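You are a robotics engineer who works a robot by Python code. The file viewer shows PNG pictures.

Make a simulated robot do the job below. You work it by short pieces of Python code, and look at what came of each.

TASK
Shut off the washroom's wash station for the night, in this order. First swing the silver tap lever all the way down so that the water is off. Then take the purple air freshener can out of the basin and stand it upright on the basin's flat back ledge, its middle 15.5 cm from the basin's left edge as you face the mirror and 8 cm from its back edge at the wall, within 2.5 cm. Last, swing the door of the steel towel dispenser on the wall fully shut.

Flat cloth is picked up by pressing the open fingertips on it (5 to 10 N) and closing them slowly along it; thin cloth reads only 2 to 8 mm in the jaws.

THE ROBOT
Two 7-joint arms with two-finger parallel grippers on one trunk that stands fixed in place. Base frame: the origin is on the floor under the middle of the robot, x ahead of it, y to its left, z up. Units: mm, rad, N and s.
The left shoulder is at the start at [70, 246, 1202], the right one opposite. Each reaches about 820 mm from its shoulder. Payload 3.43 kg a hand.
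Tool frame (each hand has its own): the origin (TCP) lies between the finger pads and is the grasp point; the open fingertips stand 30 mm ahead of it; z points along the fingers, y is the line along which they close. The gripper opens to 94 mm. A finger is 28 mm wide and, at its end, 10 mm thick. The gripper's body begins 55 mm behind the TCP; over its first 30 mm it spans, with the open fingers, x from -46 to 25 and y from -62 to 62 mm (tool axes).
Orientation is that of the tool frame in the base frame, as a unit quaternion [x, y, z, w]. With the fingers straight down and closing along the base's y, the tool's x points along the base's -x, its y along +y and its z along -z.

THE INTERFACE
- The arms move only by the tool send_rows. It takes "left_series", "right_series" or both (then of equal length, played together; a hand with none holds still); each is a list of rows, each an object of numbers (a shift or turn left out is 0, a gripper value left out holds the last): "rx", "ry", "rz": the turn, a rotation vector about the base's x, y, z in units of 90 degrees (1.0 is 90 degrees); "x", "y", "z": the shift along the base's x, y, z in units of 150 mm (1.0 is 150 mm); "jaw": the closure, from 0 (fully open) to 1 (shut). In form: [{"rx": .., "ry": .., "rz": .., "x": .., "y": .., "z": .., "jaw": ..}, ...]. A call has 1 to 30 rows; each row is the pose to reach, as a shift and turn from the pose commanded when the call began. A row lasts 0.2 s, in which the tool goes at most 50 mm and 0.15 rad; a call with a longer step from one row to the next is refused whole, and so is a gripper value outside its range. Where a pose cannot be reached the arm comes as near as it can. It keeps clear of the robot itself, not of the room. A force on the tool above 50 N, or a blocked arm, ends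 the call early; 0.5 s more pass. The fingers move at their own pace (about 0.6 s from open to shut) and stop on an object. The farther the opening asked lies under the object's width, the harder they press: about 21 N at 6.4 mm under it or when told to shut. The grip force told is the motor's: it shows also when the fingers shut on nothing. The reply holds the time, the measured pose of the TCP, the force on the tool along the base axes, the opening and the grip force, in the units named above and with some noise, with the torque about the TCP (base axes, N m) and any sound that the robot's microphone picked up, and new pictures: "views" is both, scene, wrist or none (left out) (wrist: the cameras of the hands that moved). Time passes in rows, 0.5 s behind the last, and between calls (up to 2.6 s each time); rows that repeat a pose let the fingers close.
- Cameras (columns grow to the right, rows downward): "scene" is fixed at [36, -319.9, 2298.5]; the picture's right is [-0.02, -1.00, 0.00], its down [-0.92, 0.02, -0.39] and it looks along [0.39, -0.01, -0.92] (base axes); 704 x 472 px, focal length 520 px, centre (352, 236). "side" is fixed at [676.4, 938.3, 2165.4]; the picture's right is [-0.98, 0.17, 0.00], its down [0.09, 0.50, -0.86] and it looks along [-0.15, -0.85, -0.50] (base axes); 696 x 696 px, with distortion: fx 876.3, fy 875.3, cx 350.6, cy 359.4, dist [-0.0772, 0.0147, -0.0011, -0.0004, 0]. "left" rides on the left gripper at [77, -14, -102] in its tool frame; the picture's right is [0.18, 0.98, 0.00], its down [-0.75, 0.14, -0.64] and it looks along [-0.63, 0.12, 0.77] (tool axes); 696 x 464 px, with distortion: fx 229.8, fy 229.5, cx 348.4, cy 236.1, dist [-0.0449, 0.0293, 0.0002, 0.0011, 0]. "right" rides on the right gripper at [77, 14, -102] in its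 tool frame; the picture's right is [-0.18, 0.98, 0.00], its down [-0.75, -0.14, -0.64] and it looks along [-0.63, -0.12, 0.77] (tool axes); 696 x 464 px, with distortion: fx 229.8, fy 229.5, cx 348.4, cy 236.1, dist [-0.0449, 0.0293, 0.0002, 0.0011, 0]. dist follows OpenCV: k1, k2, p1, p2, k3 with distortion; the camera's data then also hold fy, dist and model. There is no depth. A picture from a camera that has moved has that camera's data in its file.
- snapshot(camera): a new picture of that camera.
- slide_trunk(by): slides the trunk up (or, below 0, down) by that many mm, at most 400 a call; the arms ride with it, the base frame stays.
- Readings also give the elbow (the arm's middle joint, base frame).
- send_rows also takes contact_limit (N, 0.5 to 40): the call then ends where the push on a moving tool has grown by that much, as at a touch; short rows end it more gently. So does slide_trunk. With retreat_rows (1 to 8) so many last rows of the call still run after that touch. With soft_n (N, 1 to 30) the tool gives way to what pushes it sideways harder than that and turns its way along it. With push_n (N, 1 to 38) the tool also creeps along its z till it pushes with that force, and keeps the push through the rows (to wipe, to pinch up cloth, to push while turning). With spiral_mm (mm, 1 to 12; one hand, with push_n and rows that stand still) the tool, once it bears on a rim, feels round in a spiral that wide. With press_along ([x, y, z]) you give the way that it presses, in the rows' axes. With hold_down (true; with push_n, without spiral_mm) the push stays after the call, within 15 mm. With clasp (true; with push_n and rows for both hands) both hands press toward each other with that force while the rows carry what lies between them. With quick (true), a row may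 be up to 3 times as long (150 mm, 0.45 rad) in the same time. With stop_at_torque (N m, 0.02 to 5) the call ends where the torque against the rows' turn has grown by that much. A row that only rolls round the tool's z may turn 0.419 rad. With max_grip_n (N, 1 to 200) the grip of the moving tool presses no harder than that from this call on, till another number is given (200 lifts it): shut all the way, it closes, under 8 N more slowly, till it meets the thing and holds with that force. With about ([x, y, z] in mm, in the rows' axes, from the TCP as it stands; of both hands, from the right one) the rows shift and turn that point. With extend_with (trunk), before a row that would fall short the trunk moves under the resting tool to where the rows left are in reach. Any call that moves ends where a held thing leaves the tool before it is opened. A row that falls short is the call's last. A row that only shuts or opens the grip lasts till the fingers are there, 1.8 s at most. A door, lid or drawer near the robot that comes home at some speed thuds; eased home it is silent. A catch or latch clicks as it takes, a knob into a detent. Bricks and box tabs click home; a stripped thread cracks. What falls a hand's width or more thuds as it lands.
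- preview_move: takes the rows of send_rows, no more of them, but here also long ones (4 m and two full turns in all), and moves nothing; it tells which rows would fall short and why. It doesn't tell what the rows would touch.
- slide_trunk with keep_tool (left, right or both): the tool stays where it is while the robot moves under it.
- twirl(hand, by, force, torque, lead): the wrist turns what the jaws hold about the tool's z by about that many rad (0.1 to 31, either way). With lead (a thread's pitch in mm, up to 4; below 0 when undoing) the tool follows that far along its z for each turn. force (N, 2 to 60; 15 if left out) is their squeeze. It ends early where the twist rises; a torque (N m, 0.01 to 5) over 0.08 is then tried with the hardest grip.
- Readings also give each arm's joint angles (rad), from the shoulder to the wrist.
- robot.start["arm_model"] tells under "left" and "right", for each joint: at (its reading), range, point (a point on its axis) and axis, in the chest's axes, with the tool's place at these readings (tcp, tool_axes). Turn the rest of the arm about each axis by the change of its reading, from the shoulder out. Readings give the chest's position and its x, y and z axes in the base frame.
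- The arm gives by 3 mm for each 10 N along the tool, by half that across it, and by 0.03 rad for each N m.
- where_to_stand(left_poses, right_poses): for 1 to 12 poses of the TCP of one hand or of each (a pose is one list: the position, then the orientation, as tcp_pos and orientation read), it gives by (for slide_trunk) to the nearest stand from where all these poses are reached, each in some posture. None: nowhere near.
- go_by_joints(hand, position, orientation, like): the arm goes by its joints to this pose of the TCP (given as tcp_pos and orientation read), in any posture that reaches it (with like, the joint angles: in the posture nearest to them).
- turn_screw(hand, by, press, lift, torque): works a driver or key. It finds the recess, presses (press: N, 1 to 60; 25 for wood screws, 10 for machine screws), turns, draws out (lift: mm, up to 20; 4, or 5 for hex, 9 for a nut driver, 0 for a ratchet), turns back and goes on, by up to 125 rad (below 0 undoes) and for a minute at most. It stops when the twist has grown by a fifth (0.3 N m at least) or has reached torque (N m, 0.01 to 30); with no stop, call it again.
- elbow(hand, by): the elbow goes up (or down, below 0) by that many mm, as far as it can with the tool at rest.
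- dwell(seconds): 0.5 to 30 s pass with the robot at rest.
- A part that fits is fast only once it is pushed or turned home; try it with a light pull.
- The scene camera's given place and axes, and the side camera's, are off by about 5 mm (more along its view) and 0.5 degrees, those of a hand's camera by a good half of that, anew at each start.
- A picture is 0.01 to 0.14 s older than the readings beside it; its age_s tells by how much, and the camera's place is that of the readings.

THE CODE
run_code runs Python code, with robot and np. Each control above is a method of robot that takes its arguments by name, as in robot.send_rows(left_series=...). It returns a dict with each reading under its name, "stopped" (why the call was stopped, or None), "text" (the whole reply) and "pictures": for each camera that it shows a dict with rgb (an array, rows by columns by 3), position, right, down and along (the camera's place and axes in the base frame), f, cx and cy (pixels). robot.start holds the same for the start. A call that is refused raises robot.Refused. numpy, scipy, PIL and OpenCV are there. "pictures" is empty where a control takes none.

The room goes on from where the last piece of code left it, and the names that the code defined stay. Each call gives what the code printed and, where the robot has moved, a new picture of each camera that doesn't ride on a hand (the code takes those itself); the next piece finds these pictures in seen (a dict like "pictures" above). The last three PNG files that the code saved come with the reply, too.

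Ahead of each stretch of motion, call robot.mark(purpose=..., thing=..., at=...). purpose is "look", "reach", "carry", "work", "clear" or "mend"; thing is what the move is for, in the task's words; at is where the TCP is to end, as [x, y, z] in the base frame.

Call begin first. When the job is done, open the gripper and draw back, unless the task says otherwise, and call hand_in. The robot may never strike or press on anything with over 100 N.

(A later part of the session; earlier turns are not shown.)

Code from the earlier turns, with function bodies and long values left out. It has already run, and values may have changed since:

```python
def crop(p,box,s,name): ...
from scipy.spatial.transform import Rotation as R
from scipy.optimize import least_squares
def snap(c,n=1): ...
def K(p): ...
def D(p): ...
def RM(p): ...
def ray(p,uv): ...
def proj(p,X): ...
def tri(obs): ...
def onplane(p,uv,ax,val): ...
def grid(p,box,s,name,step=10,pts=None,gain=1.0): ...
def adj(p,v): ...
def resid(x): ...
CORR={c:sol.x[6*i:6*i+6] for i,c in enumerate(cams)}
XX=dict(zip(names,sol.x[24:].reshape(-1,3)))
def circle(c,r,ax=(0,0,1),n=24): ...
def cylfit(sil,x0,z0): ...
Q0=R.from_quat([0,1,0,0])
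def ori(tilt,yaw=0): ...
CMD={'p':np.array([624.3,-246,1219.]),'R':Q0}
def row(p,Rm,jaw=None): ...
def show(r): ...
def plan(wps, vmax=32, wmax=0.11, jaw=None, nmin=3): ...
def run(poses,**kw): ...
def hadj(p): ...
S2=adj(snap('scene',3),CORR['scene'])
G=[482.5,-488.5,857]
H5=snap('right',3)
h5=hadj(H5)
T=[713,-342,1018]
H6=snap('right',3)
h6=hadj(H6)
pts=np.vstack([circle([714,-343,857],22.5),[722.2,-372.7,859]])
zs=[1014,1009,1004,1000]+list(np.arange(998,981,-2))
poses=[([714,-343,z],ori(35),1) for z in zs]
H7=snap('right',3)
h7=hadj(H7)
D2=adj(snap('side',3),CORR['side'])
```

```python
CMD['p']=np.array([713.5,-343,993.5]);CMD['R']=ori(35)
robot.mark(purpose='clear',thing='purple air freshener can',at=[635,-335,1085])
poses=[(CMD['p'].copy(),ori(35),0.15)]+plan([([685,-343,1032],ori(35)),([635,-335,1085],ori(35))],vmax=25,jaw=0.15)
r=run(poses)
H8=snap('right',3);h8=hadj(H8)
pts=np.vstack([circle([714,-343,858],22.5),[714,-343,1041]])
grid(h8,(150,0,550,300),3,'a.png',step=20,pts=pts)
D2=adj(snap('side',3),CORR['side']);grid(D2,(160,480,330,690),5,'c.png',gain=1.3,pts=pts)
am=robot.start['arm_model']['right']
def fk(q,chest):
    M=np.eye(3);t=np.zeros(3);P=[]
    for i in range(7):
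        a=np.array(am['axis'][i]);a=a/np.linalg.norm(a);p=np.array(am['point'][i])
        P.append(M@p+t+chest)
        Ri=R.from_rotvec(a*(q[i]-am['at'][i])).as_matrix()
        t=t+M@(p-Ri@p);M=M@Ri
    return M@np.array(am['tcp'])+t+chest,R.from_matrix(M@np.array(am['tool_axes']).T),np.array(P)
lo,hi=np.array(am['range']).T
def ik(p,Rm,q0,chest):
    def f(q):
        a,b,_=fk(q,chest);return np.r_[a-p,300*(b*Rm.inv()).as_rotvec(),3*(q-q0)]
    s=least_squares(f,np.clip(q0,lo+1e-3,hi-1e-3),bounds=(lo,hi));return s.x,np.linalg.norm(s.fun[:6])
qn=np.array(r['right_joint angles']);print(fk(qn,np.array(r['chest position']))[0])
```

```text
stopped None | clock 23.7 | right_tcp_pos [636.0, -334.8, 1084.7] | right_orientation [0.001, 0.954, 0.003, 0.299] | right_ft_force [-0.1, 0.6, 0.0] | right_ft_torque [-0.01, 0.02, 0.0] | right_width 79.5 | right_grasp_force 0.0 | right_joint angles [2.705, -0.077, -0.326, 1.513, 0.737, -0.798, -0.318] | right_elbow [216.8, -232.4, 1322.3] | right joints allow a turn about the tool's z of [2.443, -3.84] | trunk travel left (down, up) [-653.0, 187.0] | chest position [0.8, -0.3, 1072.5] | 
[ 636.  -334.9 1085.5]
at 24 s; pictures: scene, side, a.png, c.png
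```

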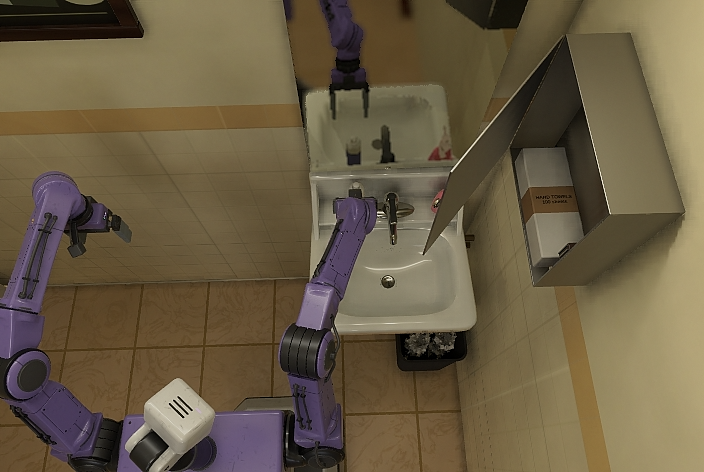

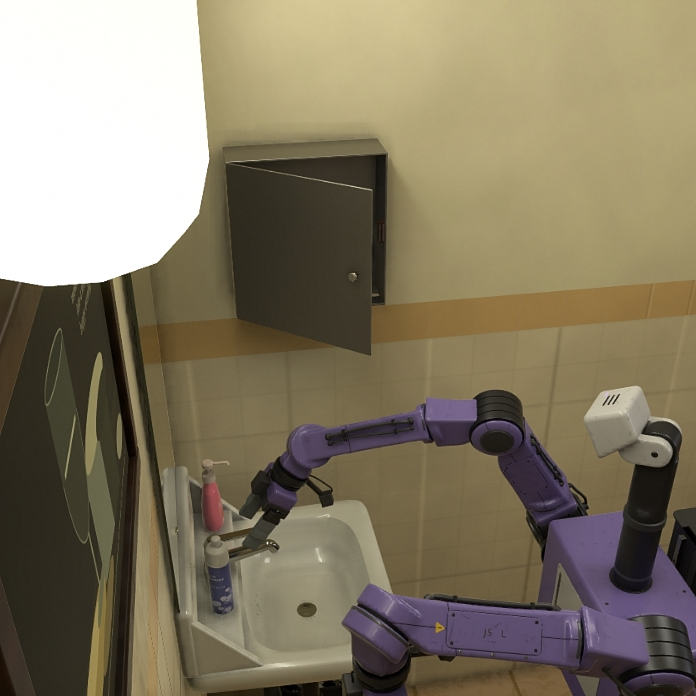

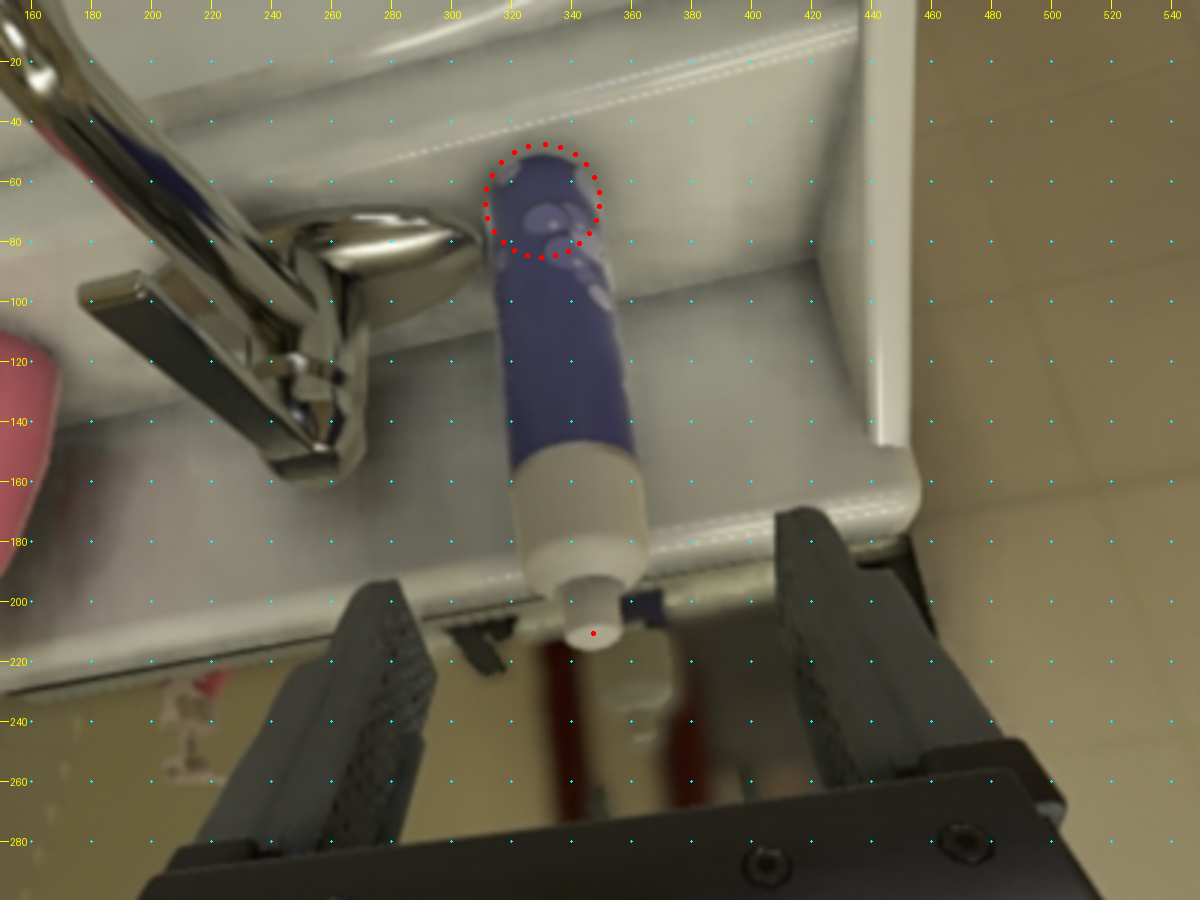

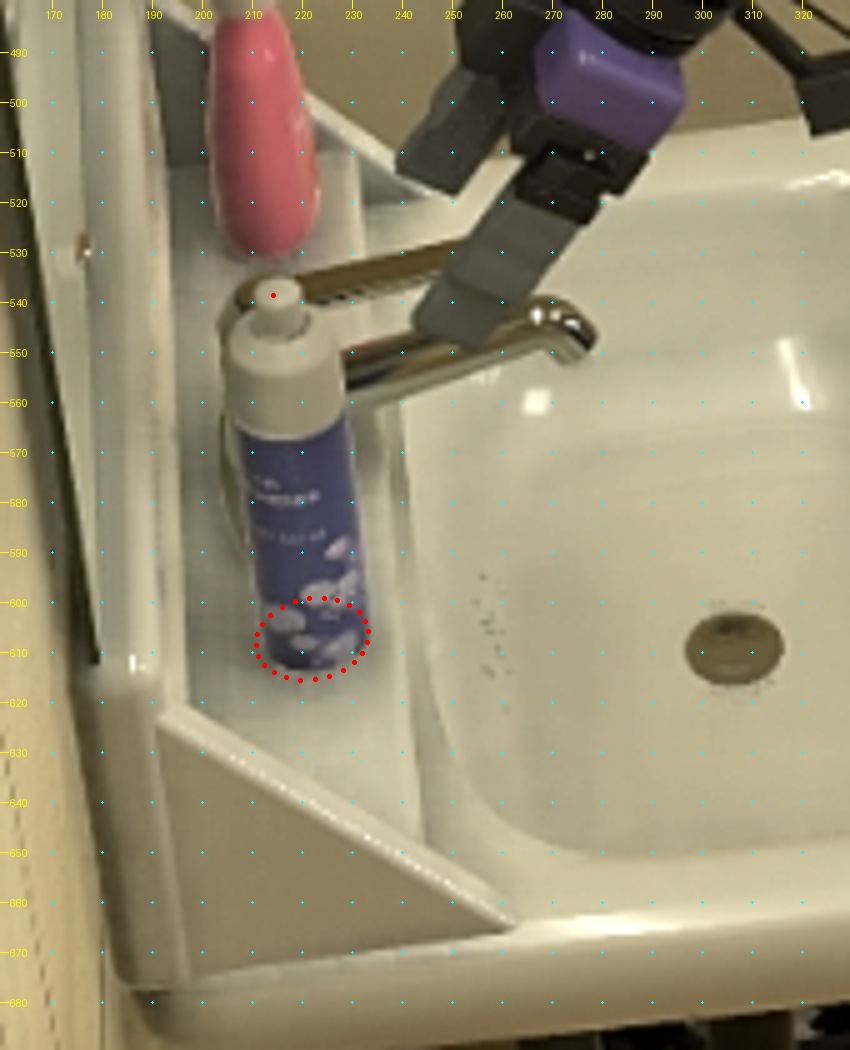

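```python
HNG=np.array([631.,-665.])
def dpt(rad,ang,z,off=0):
    a=np.radians(ang);return np.r_[HNG+rad*np.array([-np.cos(a),np.sin(a)])+off*np.array([np.sin(a),np.cos(a)]),z]
def dori(up,yaw,roll=0): return R.from_euler('z',yaw,degrees=True)*R.from_euler('x',-(90+up),degrees=True)*Q0*R.from_euler('z',roll,degrees=True)
print(dori(0,0).as_matrix().round(2).tolist())
def doordist(p,ang):
    a=np.radians(ang);d=np.array([-np.cos(a),np.sin(a)]);s=np.clip((p[:2]-HNG)@d,0,315)
    return np.linalg.norm(p-np.r_[HNG+s*d,np.clip(p[2],1340,1667)])
def sim(poses,angs,chest,verbose=True):
    q=qn.copy()
    for (p,Rm,_),an in zip(poses,angs):
        q,e=ik(np.array(p),Rm,q,chest);_,_,P=fk(q,chest)
        arm=np.vstack([np.linspace(P[1],P[3],8),np.linspace(P[3],P[5],10)])
        cam=np.array(p)+Rm.apply([77,14,-102])
        print(np.array(p).round(),q.round(2).tolist(),'err %.1f'%e,'elb',P[3].round(),'arm-door %.0f cam-door %.0f cam-arm %.0f'%(min(doordist(a,an) for a in arm),doordist(cam,an),np.linalg.norm(arm-cam,axis=1).min()))
save=dict(CMD)
for dz,up,roll,rad in [(180,0,0,230),(180,0,-45,230)]:
    CMD['p']=save['p']+[0,0,dz]
    Rm=dori(up,0,roll);print(dz,up,roll,rad,Rm.as_matrix()[:,0],(Rm*CMD['R'].inv()).magnitude())
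    tip=Rm.apply([0,0,30])
    poses=plan([(dpt(rad,40.3,1400,40)-tip,Rm)]);angs=[40.3]*len(poses)
    for an in [40,30,20,10,0]: poses.append((dpt(rad,an,1400,5)-tip,Rm,1));angs.append(an)
    sim(poses,angs,np.array([0.8,-0.3,1072.5+dz]))
CMD.update(save)
```

```text
[[-1.0, 0.0, 0.0], [0.0, 0.0, -1.0], [-0.0, -1.0, -0.0]]
180 0 0 230 [-1.  0. -0.] 1.661343985479207
[ 632. -338. 1268.] [2.71, -0.11, -0.34, 1.53, 0.72, -0.79, -0.31] err 0.0 elb [ 216. -225. 1504.] arm-door 167 cam-door 187 cam-arm 118
[ 625. -343. 1274.] [2.72, -0.17, -0.38, 1.54, 0.69, -0.82, -0.27] err 0.0 elb [ 214. -209. 1503.] arm-door 175 cam-door 182 cam-arm 118
[ 615. -351. 1282.] [2.72, -0.24, -0.42, 1.55, 0.66, -0.84, -0.22] err 0.0 elb [ 211. -189. 1501.] arm-door 185 cam-door 177 cam-arm 118
[ 606. -358. 1291.] [2.72, -0.31, -0.47, 1.55, 0.62, -0.87, -0.18] err 0.0 elb [ 209. -170. 1497.] arm-door 195 cam-door 172 cam-arm 118
[ 596. -366. 1299.] [2.71, -0.38, -0.51, 1.56, 0.58, -0.9, -0.15] err 0.0 elb [ 208. -153. 1491.] arm-door 203 cam-door 168 cam-arm 118
[ 587. -373. 1308.] [2.73, -0.4, -0.5, 1.57, 0.45, -0.91, -0.07] err 0.0 elb [ 204. -147. 1491.] arm-door 210 cam-door 164 cam-arm 118
[ 577. -380. 1316.] [2.75, -0.4, -0.47, 1.58, 0.28, -0.92, 0.04] err 0.0 elb [ 198. -146. 1494.] arm-door 216 cam-door 160 cam-arm 118
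[ 568. -388. 1324.] [2.77, -0.4, -0.44, 1.6, 0.12, -0.94, 0.14] err 0.0 elb [ 194. -145. 1496.] arm-door 221 cam-door 156 cam-arm 118
[ 558. -395. 1332.] [2.79, -0.4, -0.41, 1.61, -0.02, -0.98, 0.24] err 0.0 elb [ 190. -144. 1498.] arm-door 226 cam-door 152 cam-arm 118
[ 549. -403. 1341.] [2.8, -0.4, -0.39, 1.62, -0.16, -1.02, 0.33] err 0.0 elb [ 187. -144. 1499.] arm-door 229 cam-door 148 cam-arm 118
[ 539. -410. 1349.] [2.81, -0.4, -0.37, 1.64, -0.28, -1.06, 0.41] err 0.0 elb [ 185. -143. 1500.] arm-door 232 cam-door 144 cam-arm 118
[ 530. -418. 1358.] [2.82, -0.4, -0.36, 1.66, -0.39, -1.11, 0.49] err 0.0 elb [ 183. -143. 1500.] arm-door 233 cam-door 139 cam-arm 118
[ 520. -425. 1366.] [2.82, -0.4, -0.34, 1.69, -0.49, -1.16, 0.56] err 0.0 elb [ 182. -143. 1500.] arm-door 233 cam-door 134 cam-arm 117
[ 511. -433. 1374.] [2.82, -0.4, -0.34, 1.71, -0.58, -1.21, 0.62] err 0.0 elb [ 182. -143. 1500.] arm-door 232 cam-door 129 cam-arm 116
[ 501. -440. 1382.] [2.82, -0.4, -0.34, 1.74, -0.67, -1.26, 0.68] err 0.0 elb [ 182. -142. 1500.] arm-door 229 cam-door 123 cam-arm 115
[ 492. -448. 1391.] [2.82, -0.4, -0.34, 1.76, -0.75, -1.32, 0.74] err 0.0 elb [ 183. -143. 1500.] arm-door 224 cam-door 116 cam-arm 115
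[ 485. -453. 1397.] [2.81, -0.4, -0.35, 1.78, -0.81, -1.36, 0.78] err 0.0 elb [ 185. -143. 1499.] arm-door 218 cam-door 111 cam-arm 114
[ 481. -456. 1400.] [2.81, -0.4, -0.35, 1.79, -0.84, -1.38, 0.8] err 0.0 elb [ 185. -143. 1499.] arm-door 216 cam-door 108 cam-arm 114
[ 458. -483. 1400.] [2.86, -0.38, -0.39, 1.88, -0.93, -1.3, 0.82] err 0.0 elb [ 174. -151. 1507.] arm-door 182 cam-door 82 cam-arm 116
[ 434. -516. 1400.] [2.9, -0.34, -0.45, 1.95, -1.05, -1.23, 0.84] err 0.0 elb [ 164. -163. 1515.] arm-door 197 cam-door 94 cam-arm 118
[ 417. -552. 1400.] [2.91, -0.28, -0.52, 1.98, -1.18, -1.16, 0.87] err 0.0 elb [ 161. -181. 1521.] arm-door 212 cam-door 108 cam-arm 118
[ 405. -590. 1400.] [2.9, -0.2, -0.59, 1.97, -1.3, -1.11, 0.89] err 0.0 elb [ 163. -204. 1525.] arm-door 222 cam-door 122 cam-arm 118
[ 401. -630. 1400.] [2.87, -0.11, -0.66, 1.91, -1.41, -1.06, 0.9] err 0.0 elb [ 170. -232. 1526.] arm-door 225 cam-door 137 cam-arm 118
180 0 -45 230 [-0.7 -0.   0.7] 1.996735157635192
[ 632. -337. 1267.] [2.71, -0.1, -0.34, 1.52, 0.72, -0.81, -0.31] err 0.0 elb [ 217. -227. 1503.] arm-door 166 cam-door 187 cam-arm 118
[ 626. -342. 1273.] [2.7, -0.14, -0.37, 1.5, 0.69, -0.87, -0.28] err 0.0 elb [ 218. -216. 1502.] arm-door 172 cam-door 181 cam-arm 118
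[ 618. -348. 1280.] [2.7, -0.19, -0.4, 1.48, 0.65, -0.94, -0.24] err 0.0 elb [ 218. -204. 1500.] arm-door 180 cam-door 174 cam-arm 118
[ 610. -354. 1287.] [2.69, -0.23, -0.44, 1.46, 0.61, -1.0, -0.22] err 0.0 elb [ 219. -192. 1497.] arm-door 188 cam-door 168 cam-arm 118
[ 602. -361. 1294.] [2.68, -0.27, -0.46, 1.45, 0.57, -1.06, -0.21] err 0.0 elb [ 220. -182. 1494.] arm-door 196 cam-door 163 cam-arm 118
[ 594. -367. 1301.] [2.67, -0.31, -0.49, 1.44, 0.53, -1.11, -0.2] err 0.0 elb [ 220. -173. 1491.] arm-door 204 cam-door 159 cam-arm 117
[ 586. -373. 1308.] [2.66, -0.34, -0.52, 1.43, 0.49, -1.16, -0.2] err 0.0 elb [ 221. -163. 1487.] arm-door 212 cam-door 155 cam-arm 116
[ 578. -380. 1315.] [2.65, -0.38, -0.54, 1.42, 0.44, -1.19, -0.21] err 0.0 elb [ 222. -154. 1484.] arm-door 219 cam-door 151 cam-arm 115
[ 570. -386. 1322.] [2.65, -0.4, -0.55, 1.43, 0.38, -1.22, -0.21] err 0.0 elb [ 221. -148. 1481.] arm-door 226 cam-door 148 cam-arm 115
[ 562. -392. 1329.] [2.66, -0.4, -0.53, 1.43, 0.27, -1.24, -0.19] err 0.0 elb [ 219. -147. 1483.] arm-door 230 cam-door 145 cam-arm 114
[ 554. -399. 1336.] [2.68, -0.4, -0.5, 1.45, 0.15, -1.26, -0.16] err 0.0 elb [ 216. -147. 1484.] arm-door 234 cam-door 142 cam-arm 113
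[ 546. -405. 1343.] [2.69, -0.4, -0.47, 1.47, 0.04, -1.28, -0.14] err 0.0 elb [ 213. -146. 1486.] arm-door 237 cam-door 139 cam-arm 113
[ 538. -411. 1350.] [2.71, -0.4, -0.45, 1.49, -0.07, -1.29, -0.12] err 0.0 elb [ 209. -145. 1487.] arm-door 239 cam-door 136 cam-arm 113
[ 530. -417. 1357.] [2.72, -0.4, -0.43, 1.52, -0.18, -1.31, -0.11] err 0.0 elb [ 206. -145. 1489.] arm-door 240 cam-door 133 cam-arm 112
[ 522. -424. 1364.] [2.74, -0.4, -0.4, 1.56, -0.29, -1.32, -0.09] err 0.0 elb [ 203. -144. 1491.] arm-door 239 cam-door 130 cam-arm 112
[ 514. -430. 1371.] [2.75, -0.4, -0.39, 1.6, -0.4, -1.33, -0.07] err 0.0 elb [ 199. -144. 1493.] arm-door 238 cam-door 126 cam-arm 112
[ 506. -436. 1378.] [2.77, -0.4, -0.37, 1.64, -0.5, -1.34, -0.05] err 0.0 elb [ 196. -143. 1494.] arm-door 235 cam-door 123 cam-arm 112
[ 498. -443. 1385.] [2.78, -0.4, -0.36, 1.69, -0.61, -1.35, -0.03] err 0.0 elb [ 192. -143. 1496.] arm-door 230 cam-door 119 cam-arm 112
[ 490. -449. 1392.] [2.79, -0.4, -0.35, 1.74, -0.72, -1.36, -0.01] err 0.0 elb [ 189. -143. 1498.] arm-door 225 cam-door 115 cam-arm 112
[ 484. -454. 1398.] [2.8, -0.4, -0.35, 1.78, -0.8, -1.37, 0.01] err 0.0 elb [ 186. -143. 1499.] arm-door 219 cam-door 112 cam-arm 112
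[ 481. -456. 1400.] [2.81, -0.4, -0.35, 1.8, -0.84, -1.38, 0.02] err 0.0 elb [ 185. -143. 1499.] arm-door 216 cam-door 111 cam-arm 112
[ 458. -483. 1400.] [2.86, -0.38, -0.39, 1.88, -0.93, -1.3, 0.03] err 0.0 elb [ 174. -151. 1507.] arm-door 182 cam-door 81 cam-arm 114
[ 434. -516. 1400.] [2.9, -0.34, -0.45, 1.95, -1.05, -1.23, 0.06] err 0.0 elb [ 164. -163. 1515.] arm-door 197 cam-door 95 cam-arm 116
[ 417. -552. 1400.] [2.91, -0.28, -0.52, 1.98, -1.18, -1.16, 0.08] err 0.0 elb [ 161. -181. 1521.] arm-door 212 cam-door 109 cam-arm 118
[ 405. -590. 1400.] [2.9, -0.2, -0.59, 1.97, -1.3, -1.11, 0.1] err 0.0 elb [ 163. -204. 1525.] arm-door 222 cam-door 124 cam-arm 118
[ 401. -630. 1400.] [2.87, -0.11, -0.66, 1.91, -1.41, -1.06, 0.11] err 0.0 elb [ 170. -232. 1526.] arm-door 225 cam-door 137 cam-arm 118
at 24 s; pictures: none, as the robot has not moved
```

```python
Rm=dori(0,0);tip=Rm.apply([0,0,30]);ZD=1400;RAD=230
pre=dpt(RAD,40.3,ZD,40)-tip
robot.mark(purpose='reach',thing='door of the steel towel dispenser',at=pre.round().tolist())
r=robot.slide_trunk(by=175);show(r)
CMD['p']=CMD['p']+[0,0,175]
poses=plan([(pre,Rm)],wmax=0.12,jaw=1)
arc=[(dpt(RAD,an,ZD,0)-tip,Rm,1) for an in [40,30,20,10,0,-3]]
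pv=robot.preview_move(right_series=[row(*q) for q in poses+arc])['text'];print(len(poses),pv)
if pv.startswith('every row is in reach'):
    r=run(poses)
    H9=snap('right',3);h9=hadj(H9)
    grid(h9,(0,0,696,330),2,'a.png',step=20,pts=np.array([XX['doorB'],XX['knob'],dpt(RAD,40.3,ZD),dpt(313,40.1,1400),dpt(313,40.1,1450)]))
```

```text
stopped None | clock 26.6 | right_tcp_pos [635.2, -334.8, 1258.9] | right_orientation [0.0, 0.954, 0.004, 0.298] | right_ft_force [0.5, -0.8, -1.2] | right_ft_torque [0.03, 0.02, 0.0] | right_width 79.5 | right_grasp_force 0.1 | right_joint angles [2.698, -0.087, -0.339, 1.511, 0.763, -0.805, -0.332] | right_elbow [219.1, -231.9, 1495.8] | trunk travel left (down, up) [-828.0, 12.0] | chest position [0.2, -0.6, 1247.4] | 
16 every row is in reach
stopped None | clock 32.6 | right_tcp_pos [481.0, -456.1, 1399.9] | right_orientation [0.001, 0.708, -0.707, 0.0] | right_ft_force [0.3, 0.8, -0.4] | right_ft_torque [-0.02, 0.04, 0.04] | right_width 0.1 | right_grasp_force 15.7 | right_joint angles [2.862, 0.384, 0.222, 1.782, -1.033, -2.356, 1.279] | right_elbow [170.9, -346.4, 1499.9] | right joints allow a turn about the tool's z of [2.094, -4.538] | trunk travel left (down, up) [-828.0, 12.0] | chest position [-0.0, -0.5, 1247.7] |
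at 33 s; pictures: scene, side, a.png
```

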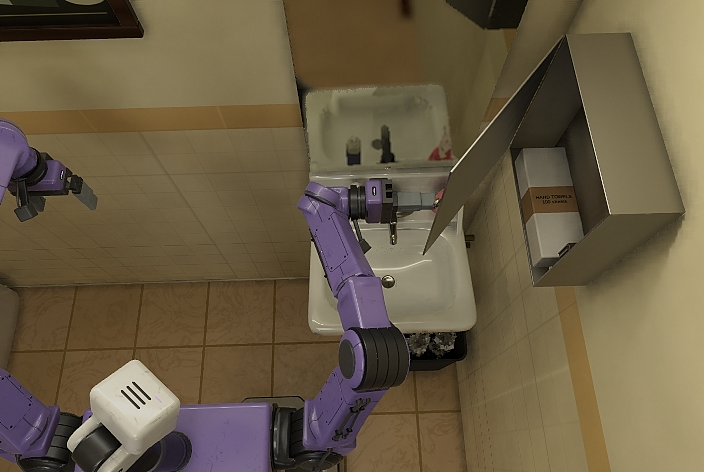

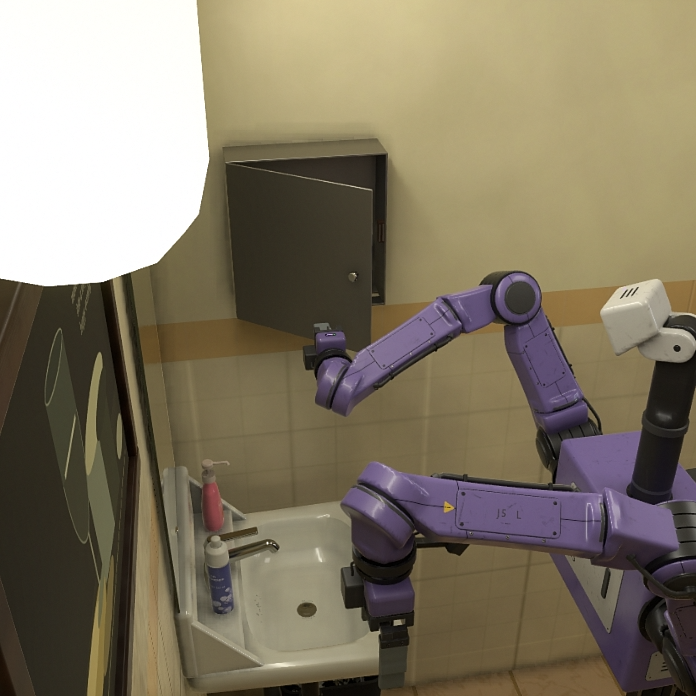

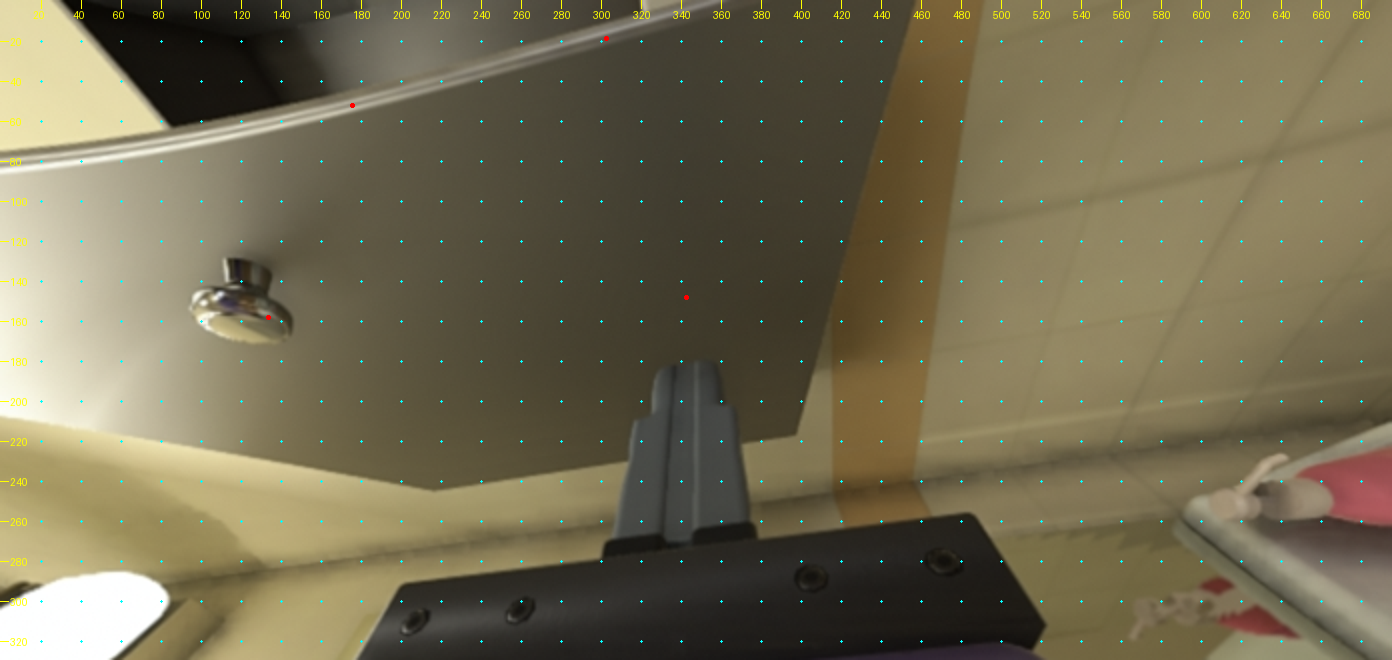

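```python
robot.mark(purpose='work',thing='door of the steel towel dispenser',at=(dpt(RAD,0,ZD)-tip).round().tolist())
poses=[(dpt(RAD,40.3,ZD,o)-tip,Rm,1) for o in [32,23,16,10,4]]+[(dpt(RAD,an,ZD)-tip,Rm,1) for an in [39.3,37,34.3,31.5,28.7,25.9,23.1,20.3,17.5,14.8,12.3,10,8,6.5]]
r=run(poses)
if not r['stopped'] and np.linalg.norm(r['right_ft_force'])<12:
    poses=[(dpt(RAD,an,ZD)-tip,Rm,1) for an in [5.4,4.4,3.5,2.7]+list(np.arange(2.1,-2.6,-0.55))]
    r=run(poses,contact_limit=10)
H10=snap('right',3);h10=hadj(H10)
grid(h10,(0,0,696,330),2,'a.png',step=20)
S3=adj(snap('scene',3),CORR['scene']);grid(S3,(410,20,700,300),4,'b.png',step=20,gain=1.4)
```

```text
stopped None | clock 37.4 | right_tcp_pos [402.7, -608.3, 1399.4] | right_orientation [0.002, 0.71, -0.705, -0.001] | right_ft_force [-0.8, 0.9, 0.9] | right_ft_torque [0.04, -0.01, 0.04] | right_width 0.1 | right_grasp_force 16.3 | right_joint angles [2.902, -0.148, -0.62, 1.93, -1.34, -1.103, 0.873] | right_elbow [163.0, -221.1, 1522.2] | right joints allow a turn about the tool's z of [2.094, -3.84] | trunk travel left (down, up) [-828.0, 12.0] | chest position [-0.5, -1.0, 1248.7] | 
stopped stopped in row 11 (right hand): the force on the tool changed by as much as was asked; the commanded pose now lies on the row's line, as far along as the tool got | clock 40.0 | right_tcp_pos [401.1, -627.6, 1399.3] | right_orientation [0.002, 0.709, -0.705, -0.001] | right_ft_force [-0.3, 4.0, 0.1] | right_ft_torque [-0.01, 0.0, 0.02] | right_width 0.1 | right_grasp_force 16.1 | right_joint angles [2.847, -0.154, -0.696, 1.897, -1.368, -1.009, 0.859] | right_elbow [179.6, -221.9, 1518.4] | right joints allow a turn about the tool's z of [2.094, -3.84] | trunk travel left (down, up) [-828.0, 12.0] | chest position [-0.2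, 1.8, 1247.1] | heard click | stopped in row 11 (right hand) the force on the tool changed by as much as was asked; the commanded pose now lies on the row's line, as far along as the tool got |
at 40 s; pictures: scene, side, a.png, b.png
```

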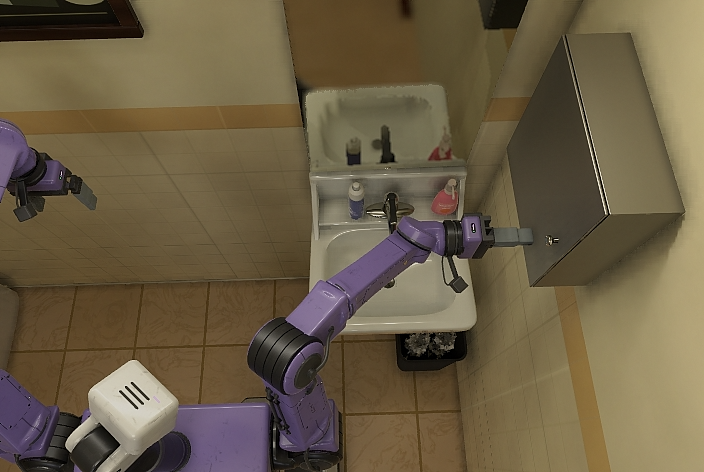

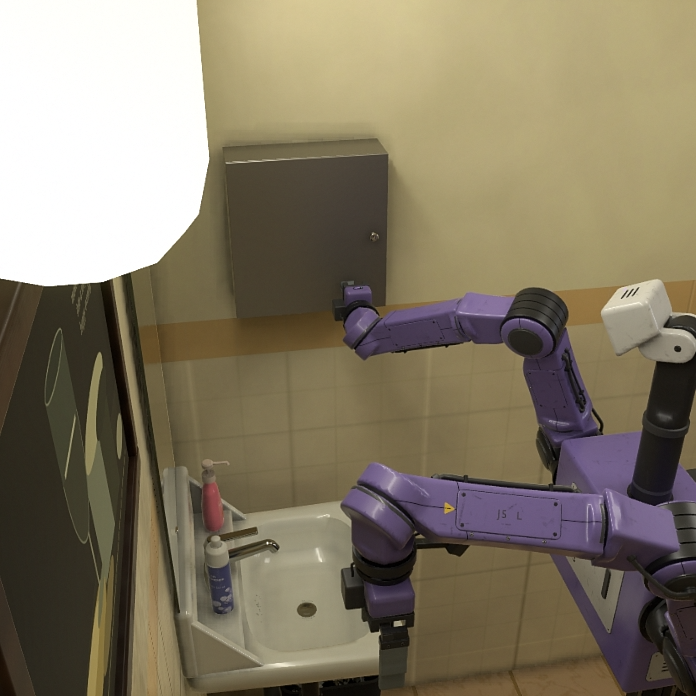

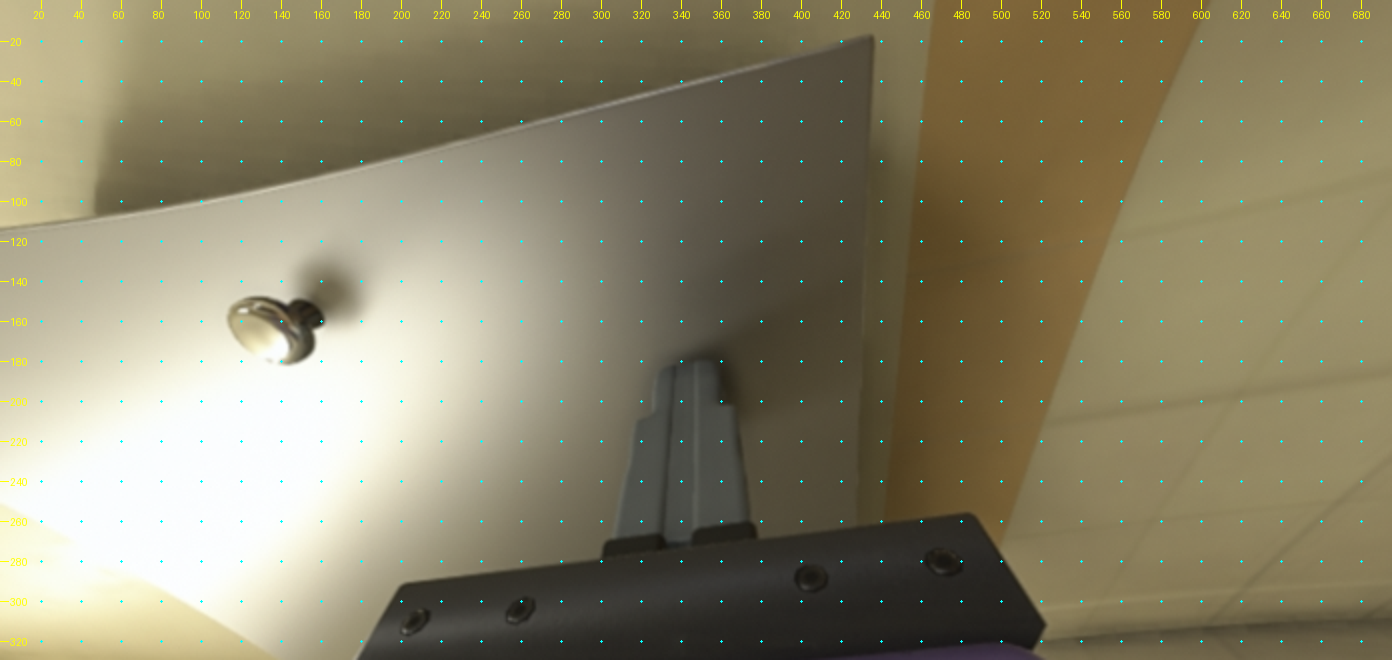

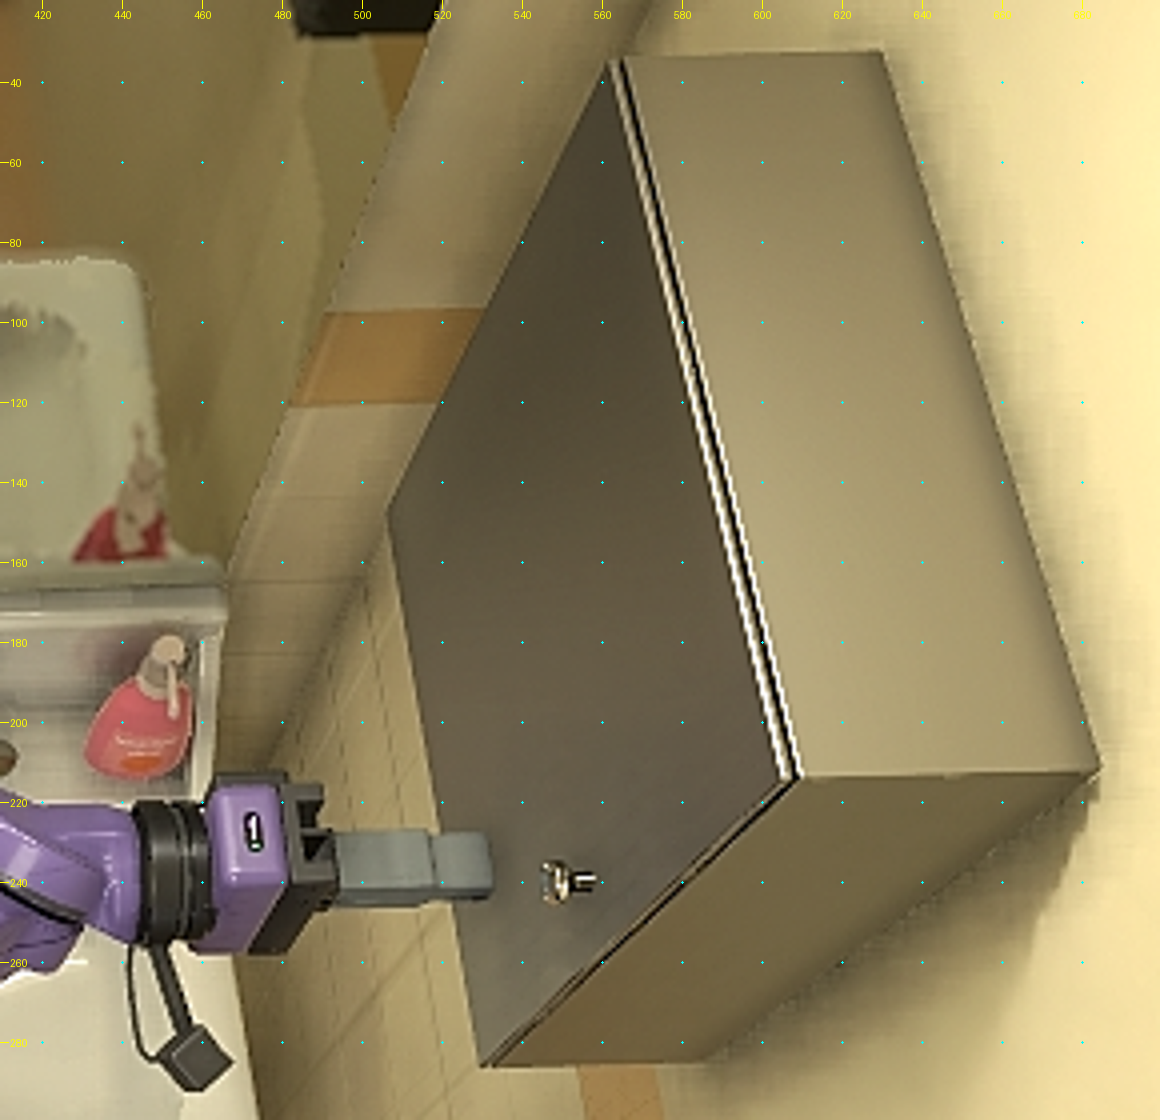

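```python
E=[450,-520,1385]
robot.mark(purpose='clear',thing='door of the steel towel dispenser',at=E)
r=run(plan([([404,-600,1399],Rm),(E,Rm)],vmax=25,jaw=lambda s:1 if s<0.3 else 0))
S3=adj(snap('scene',3),CORR['scene']);grid(S3,(300,20,700,340),3,'b.png',step=20,gain=1.4)
D3=adj(snap('side',3),CORR['side']);grid(D3,(160,450,350,690),5,'c.png',gain=1.3)
grid(S3,(300,160,420,250),8,'a.png',gain=1.3,pts=pts)
```

```text
stopped None | clock 42.1 | right_tcp_pos [449.2, -522.3, 1385.7] | right_orientation [-0.001, -0.706, 0.708, -0.001] | right_ft_force [-1.1, 0.0, 0.3] | right_ft_torque [0.02, -0.02, 0.02] | right_width 94.1 | right_grasp_force 0.0 | right_joint angles [2.845, -0.274, -0.433, 1.897, -1.073, -1.278, 0.888] | right_elbow [179.1, -179.2, 1511.9] | right joints allow a turn about the tool's z of [0.349, -4.014] | trunk travel left (down, up) [-828.0, 12.0] | chest position [1.3, 1.4, 1248.2] |
at 42 s; pictures: scene, side, b.png, c.png, a.png
```

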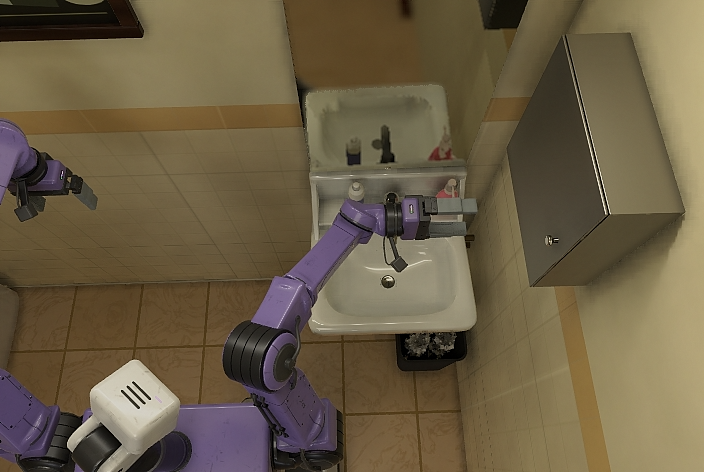

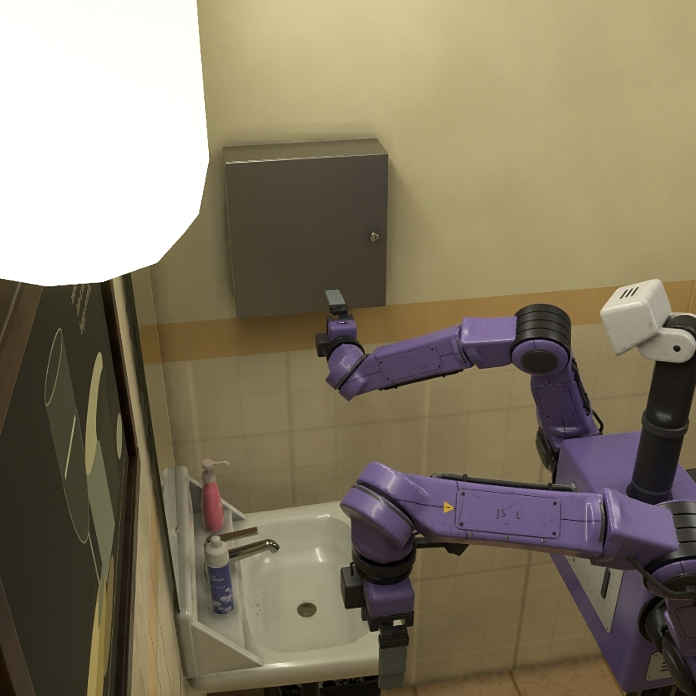

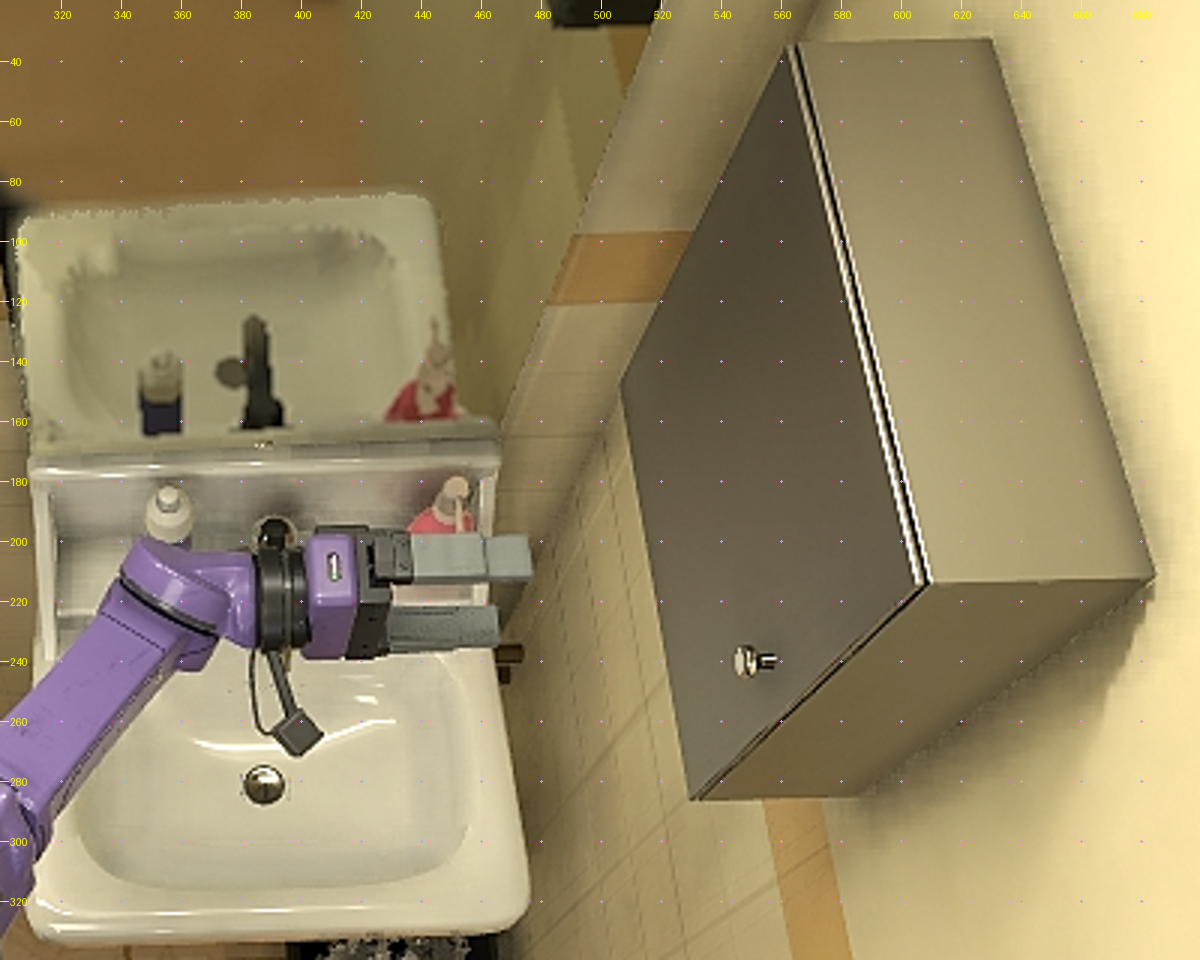

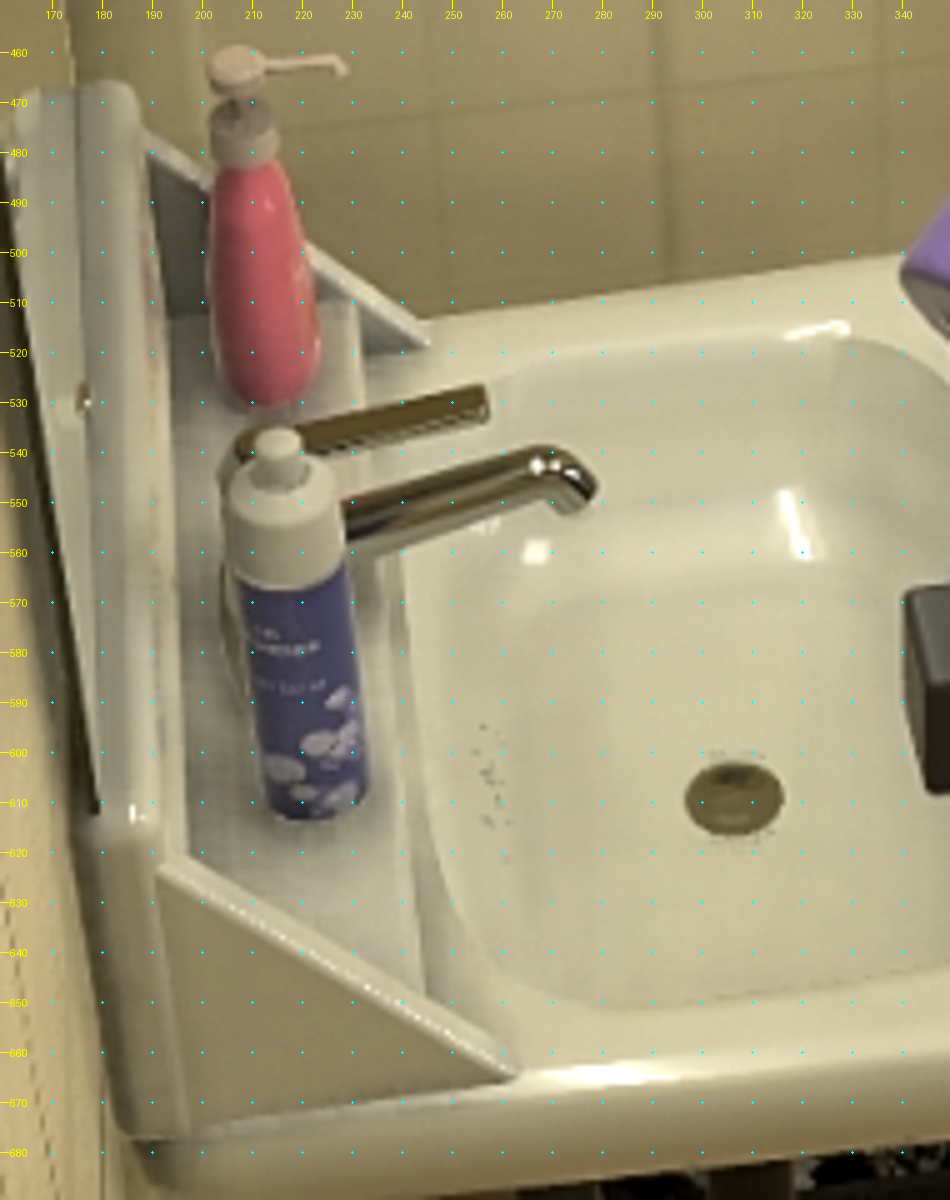

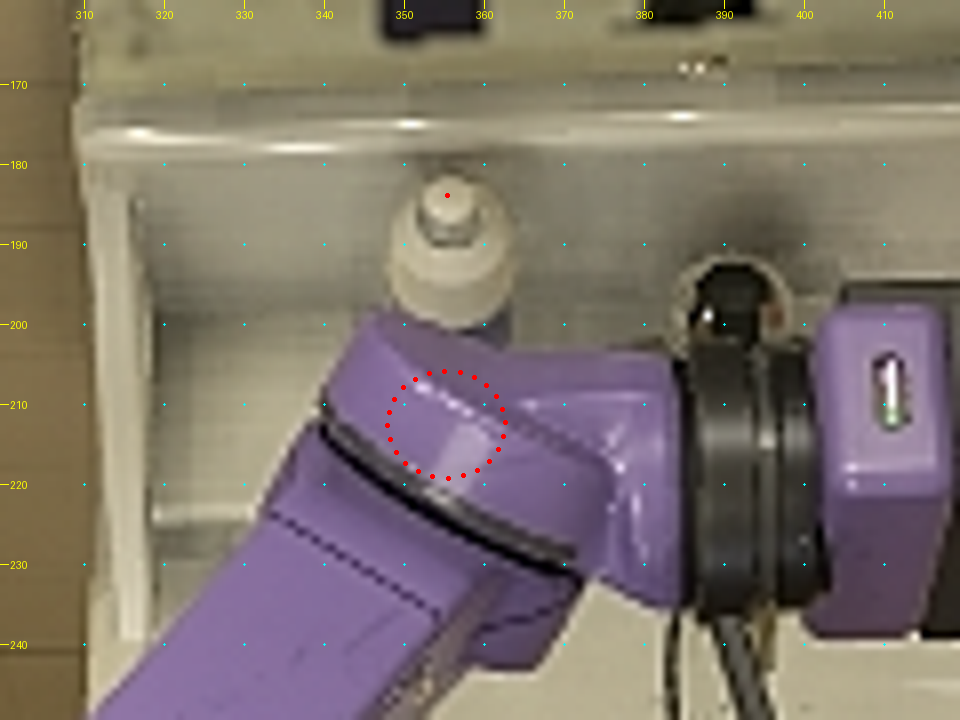

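Request:
hand_in()

```text
Handed in.
```

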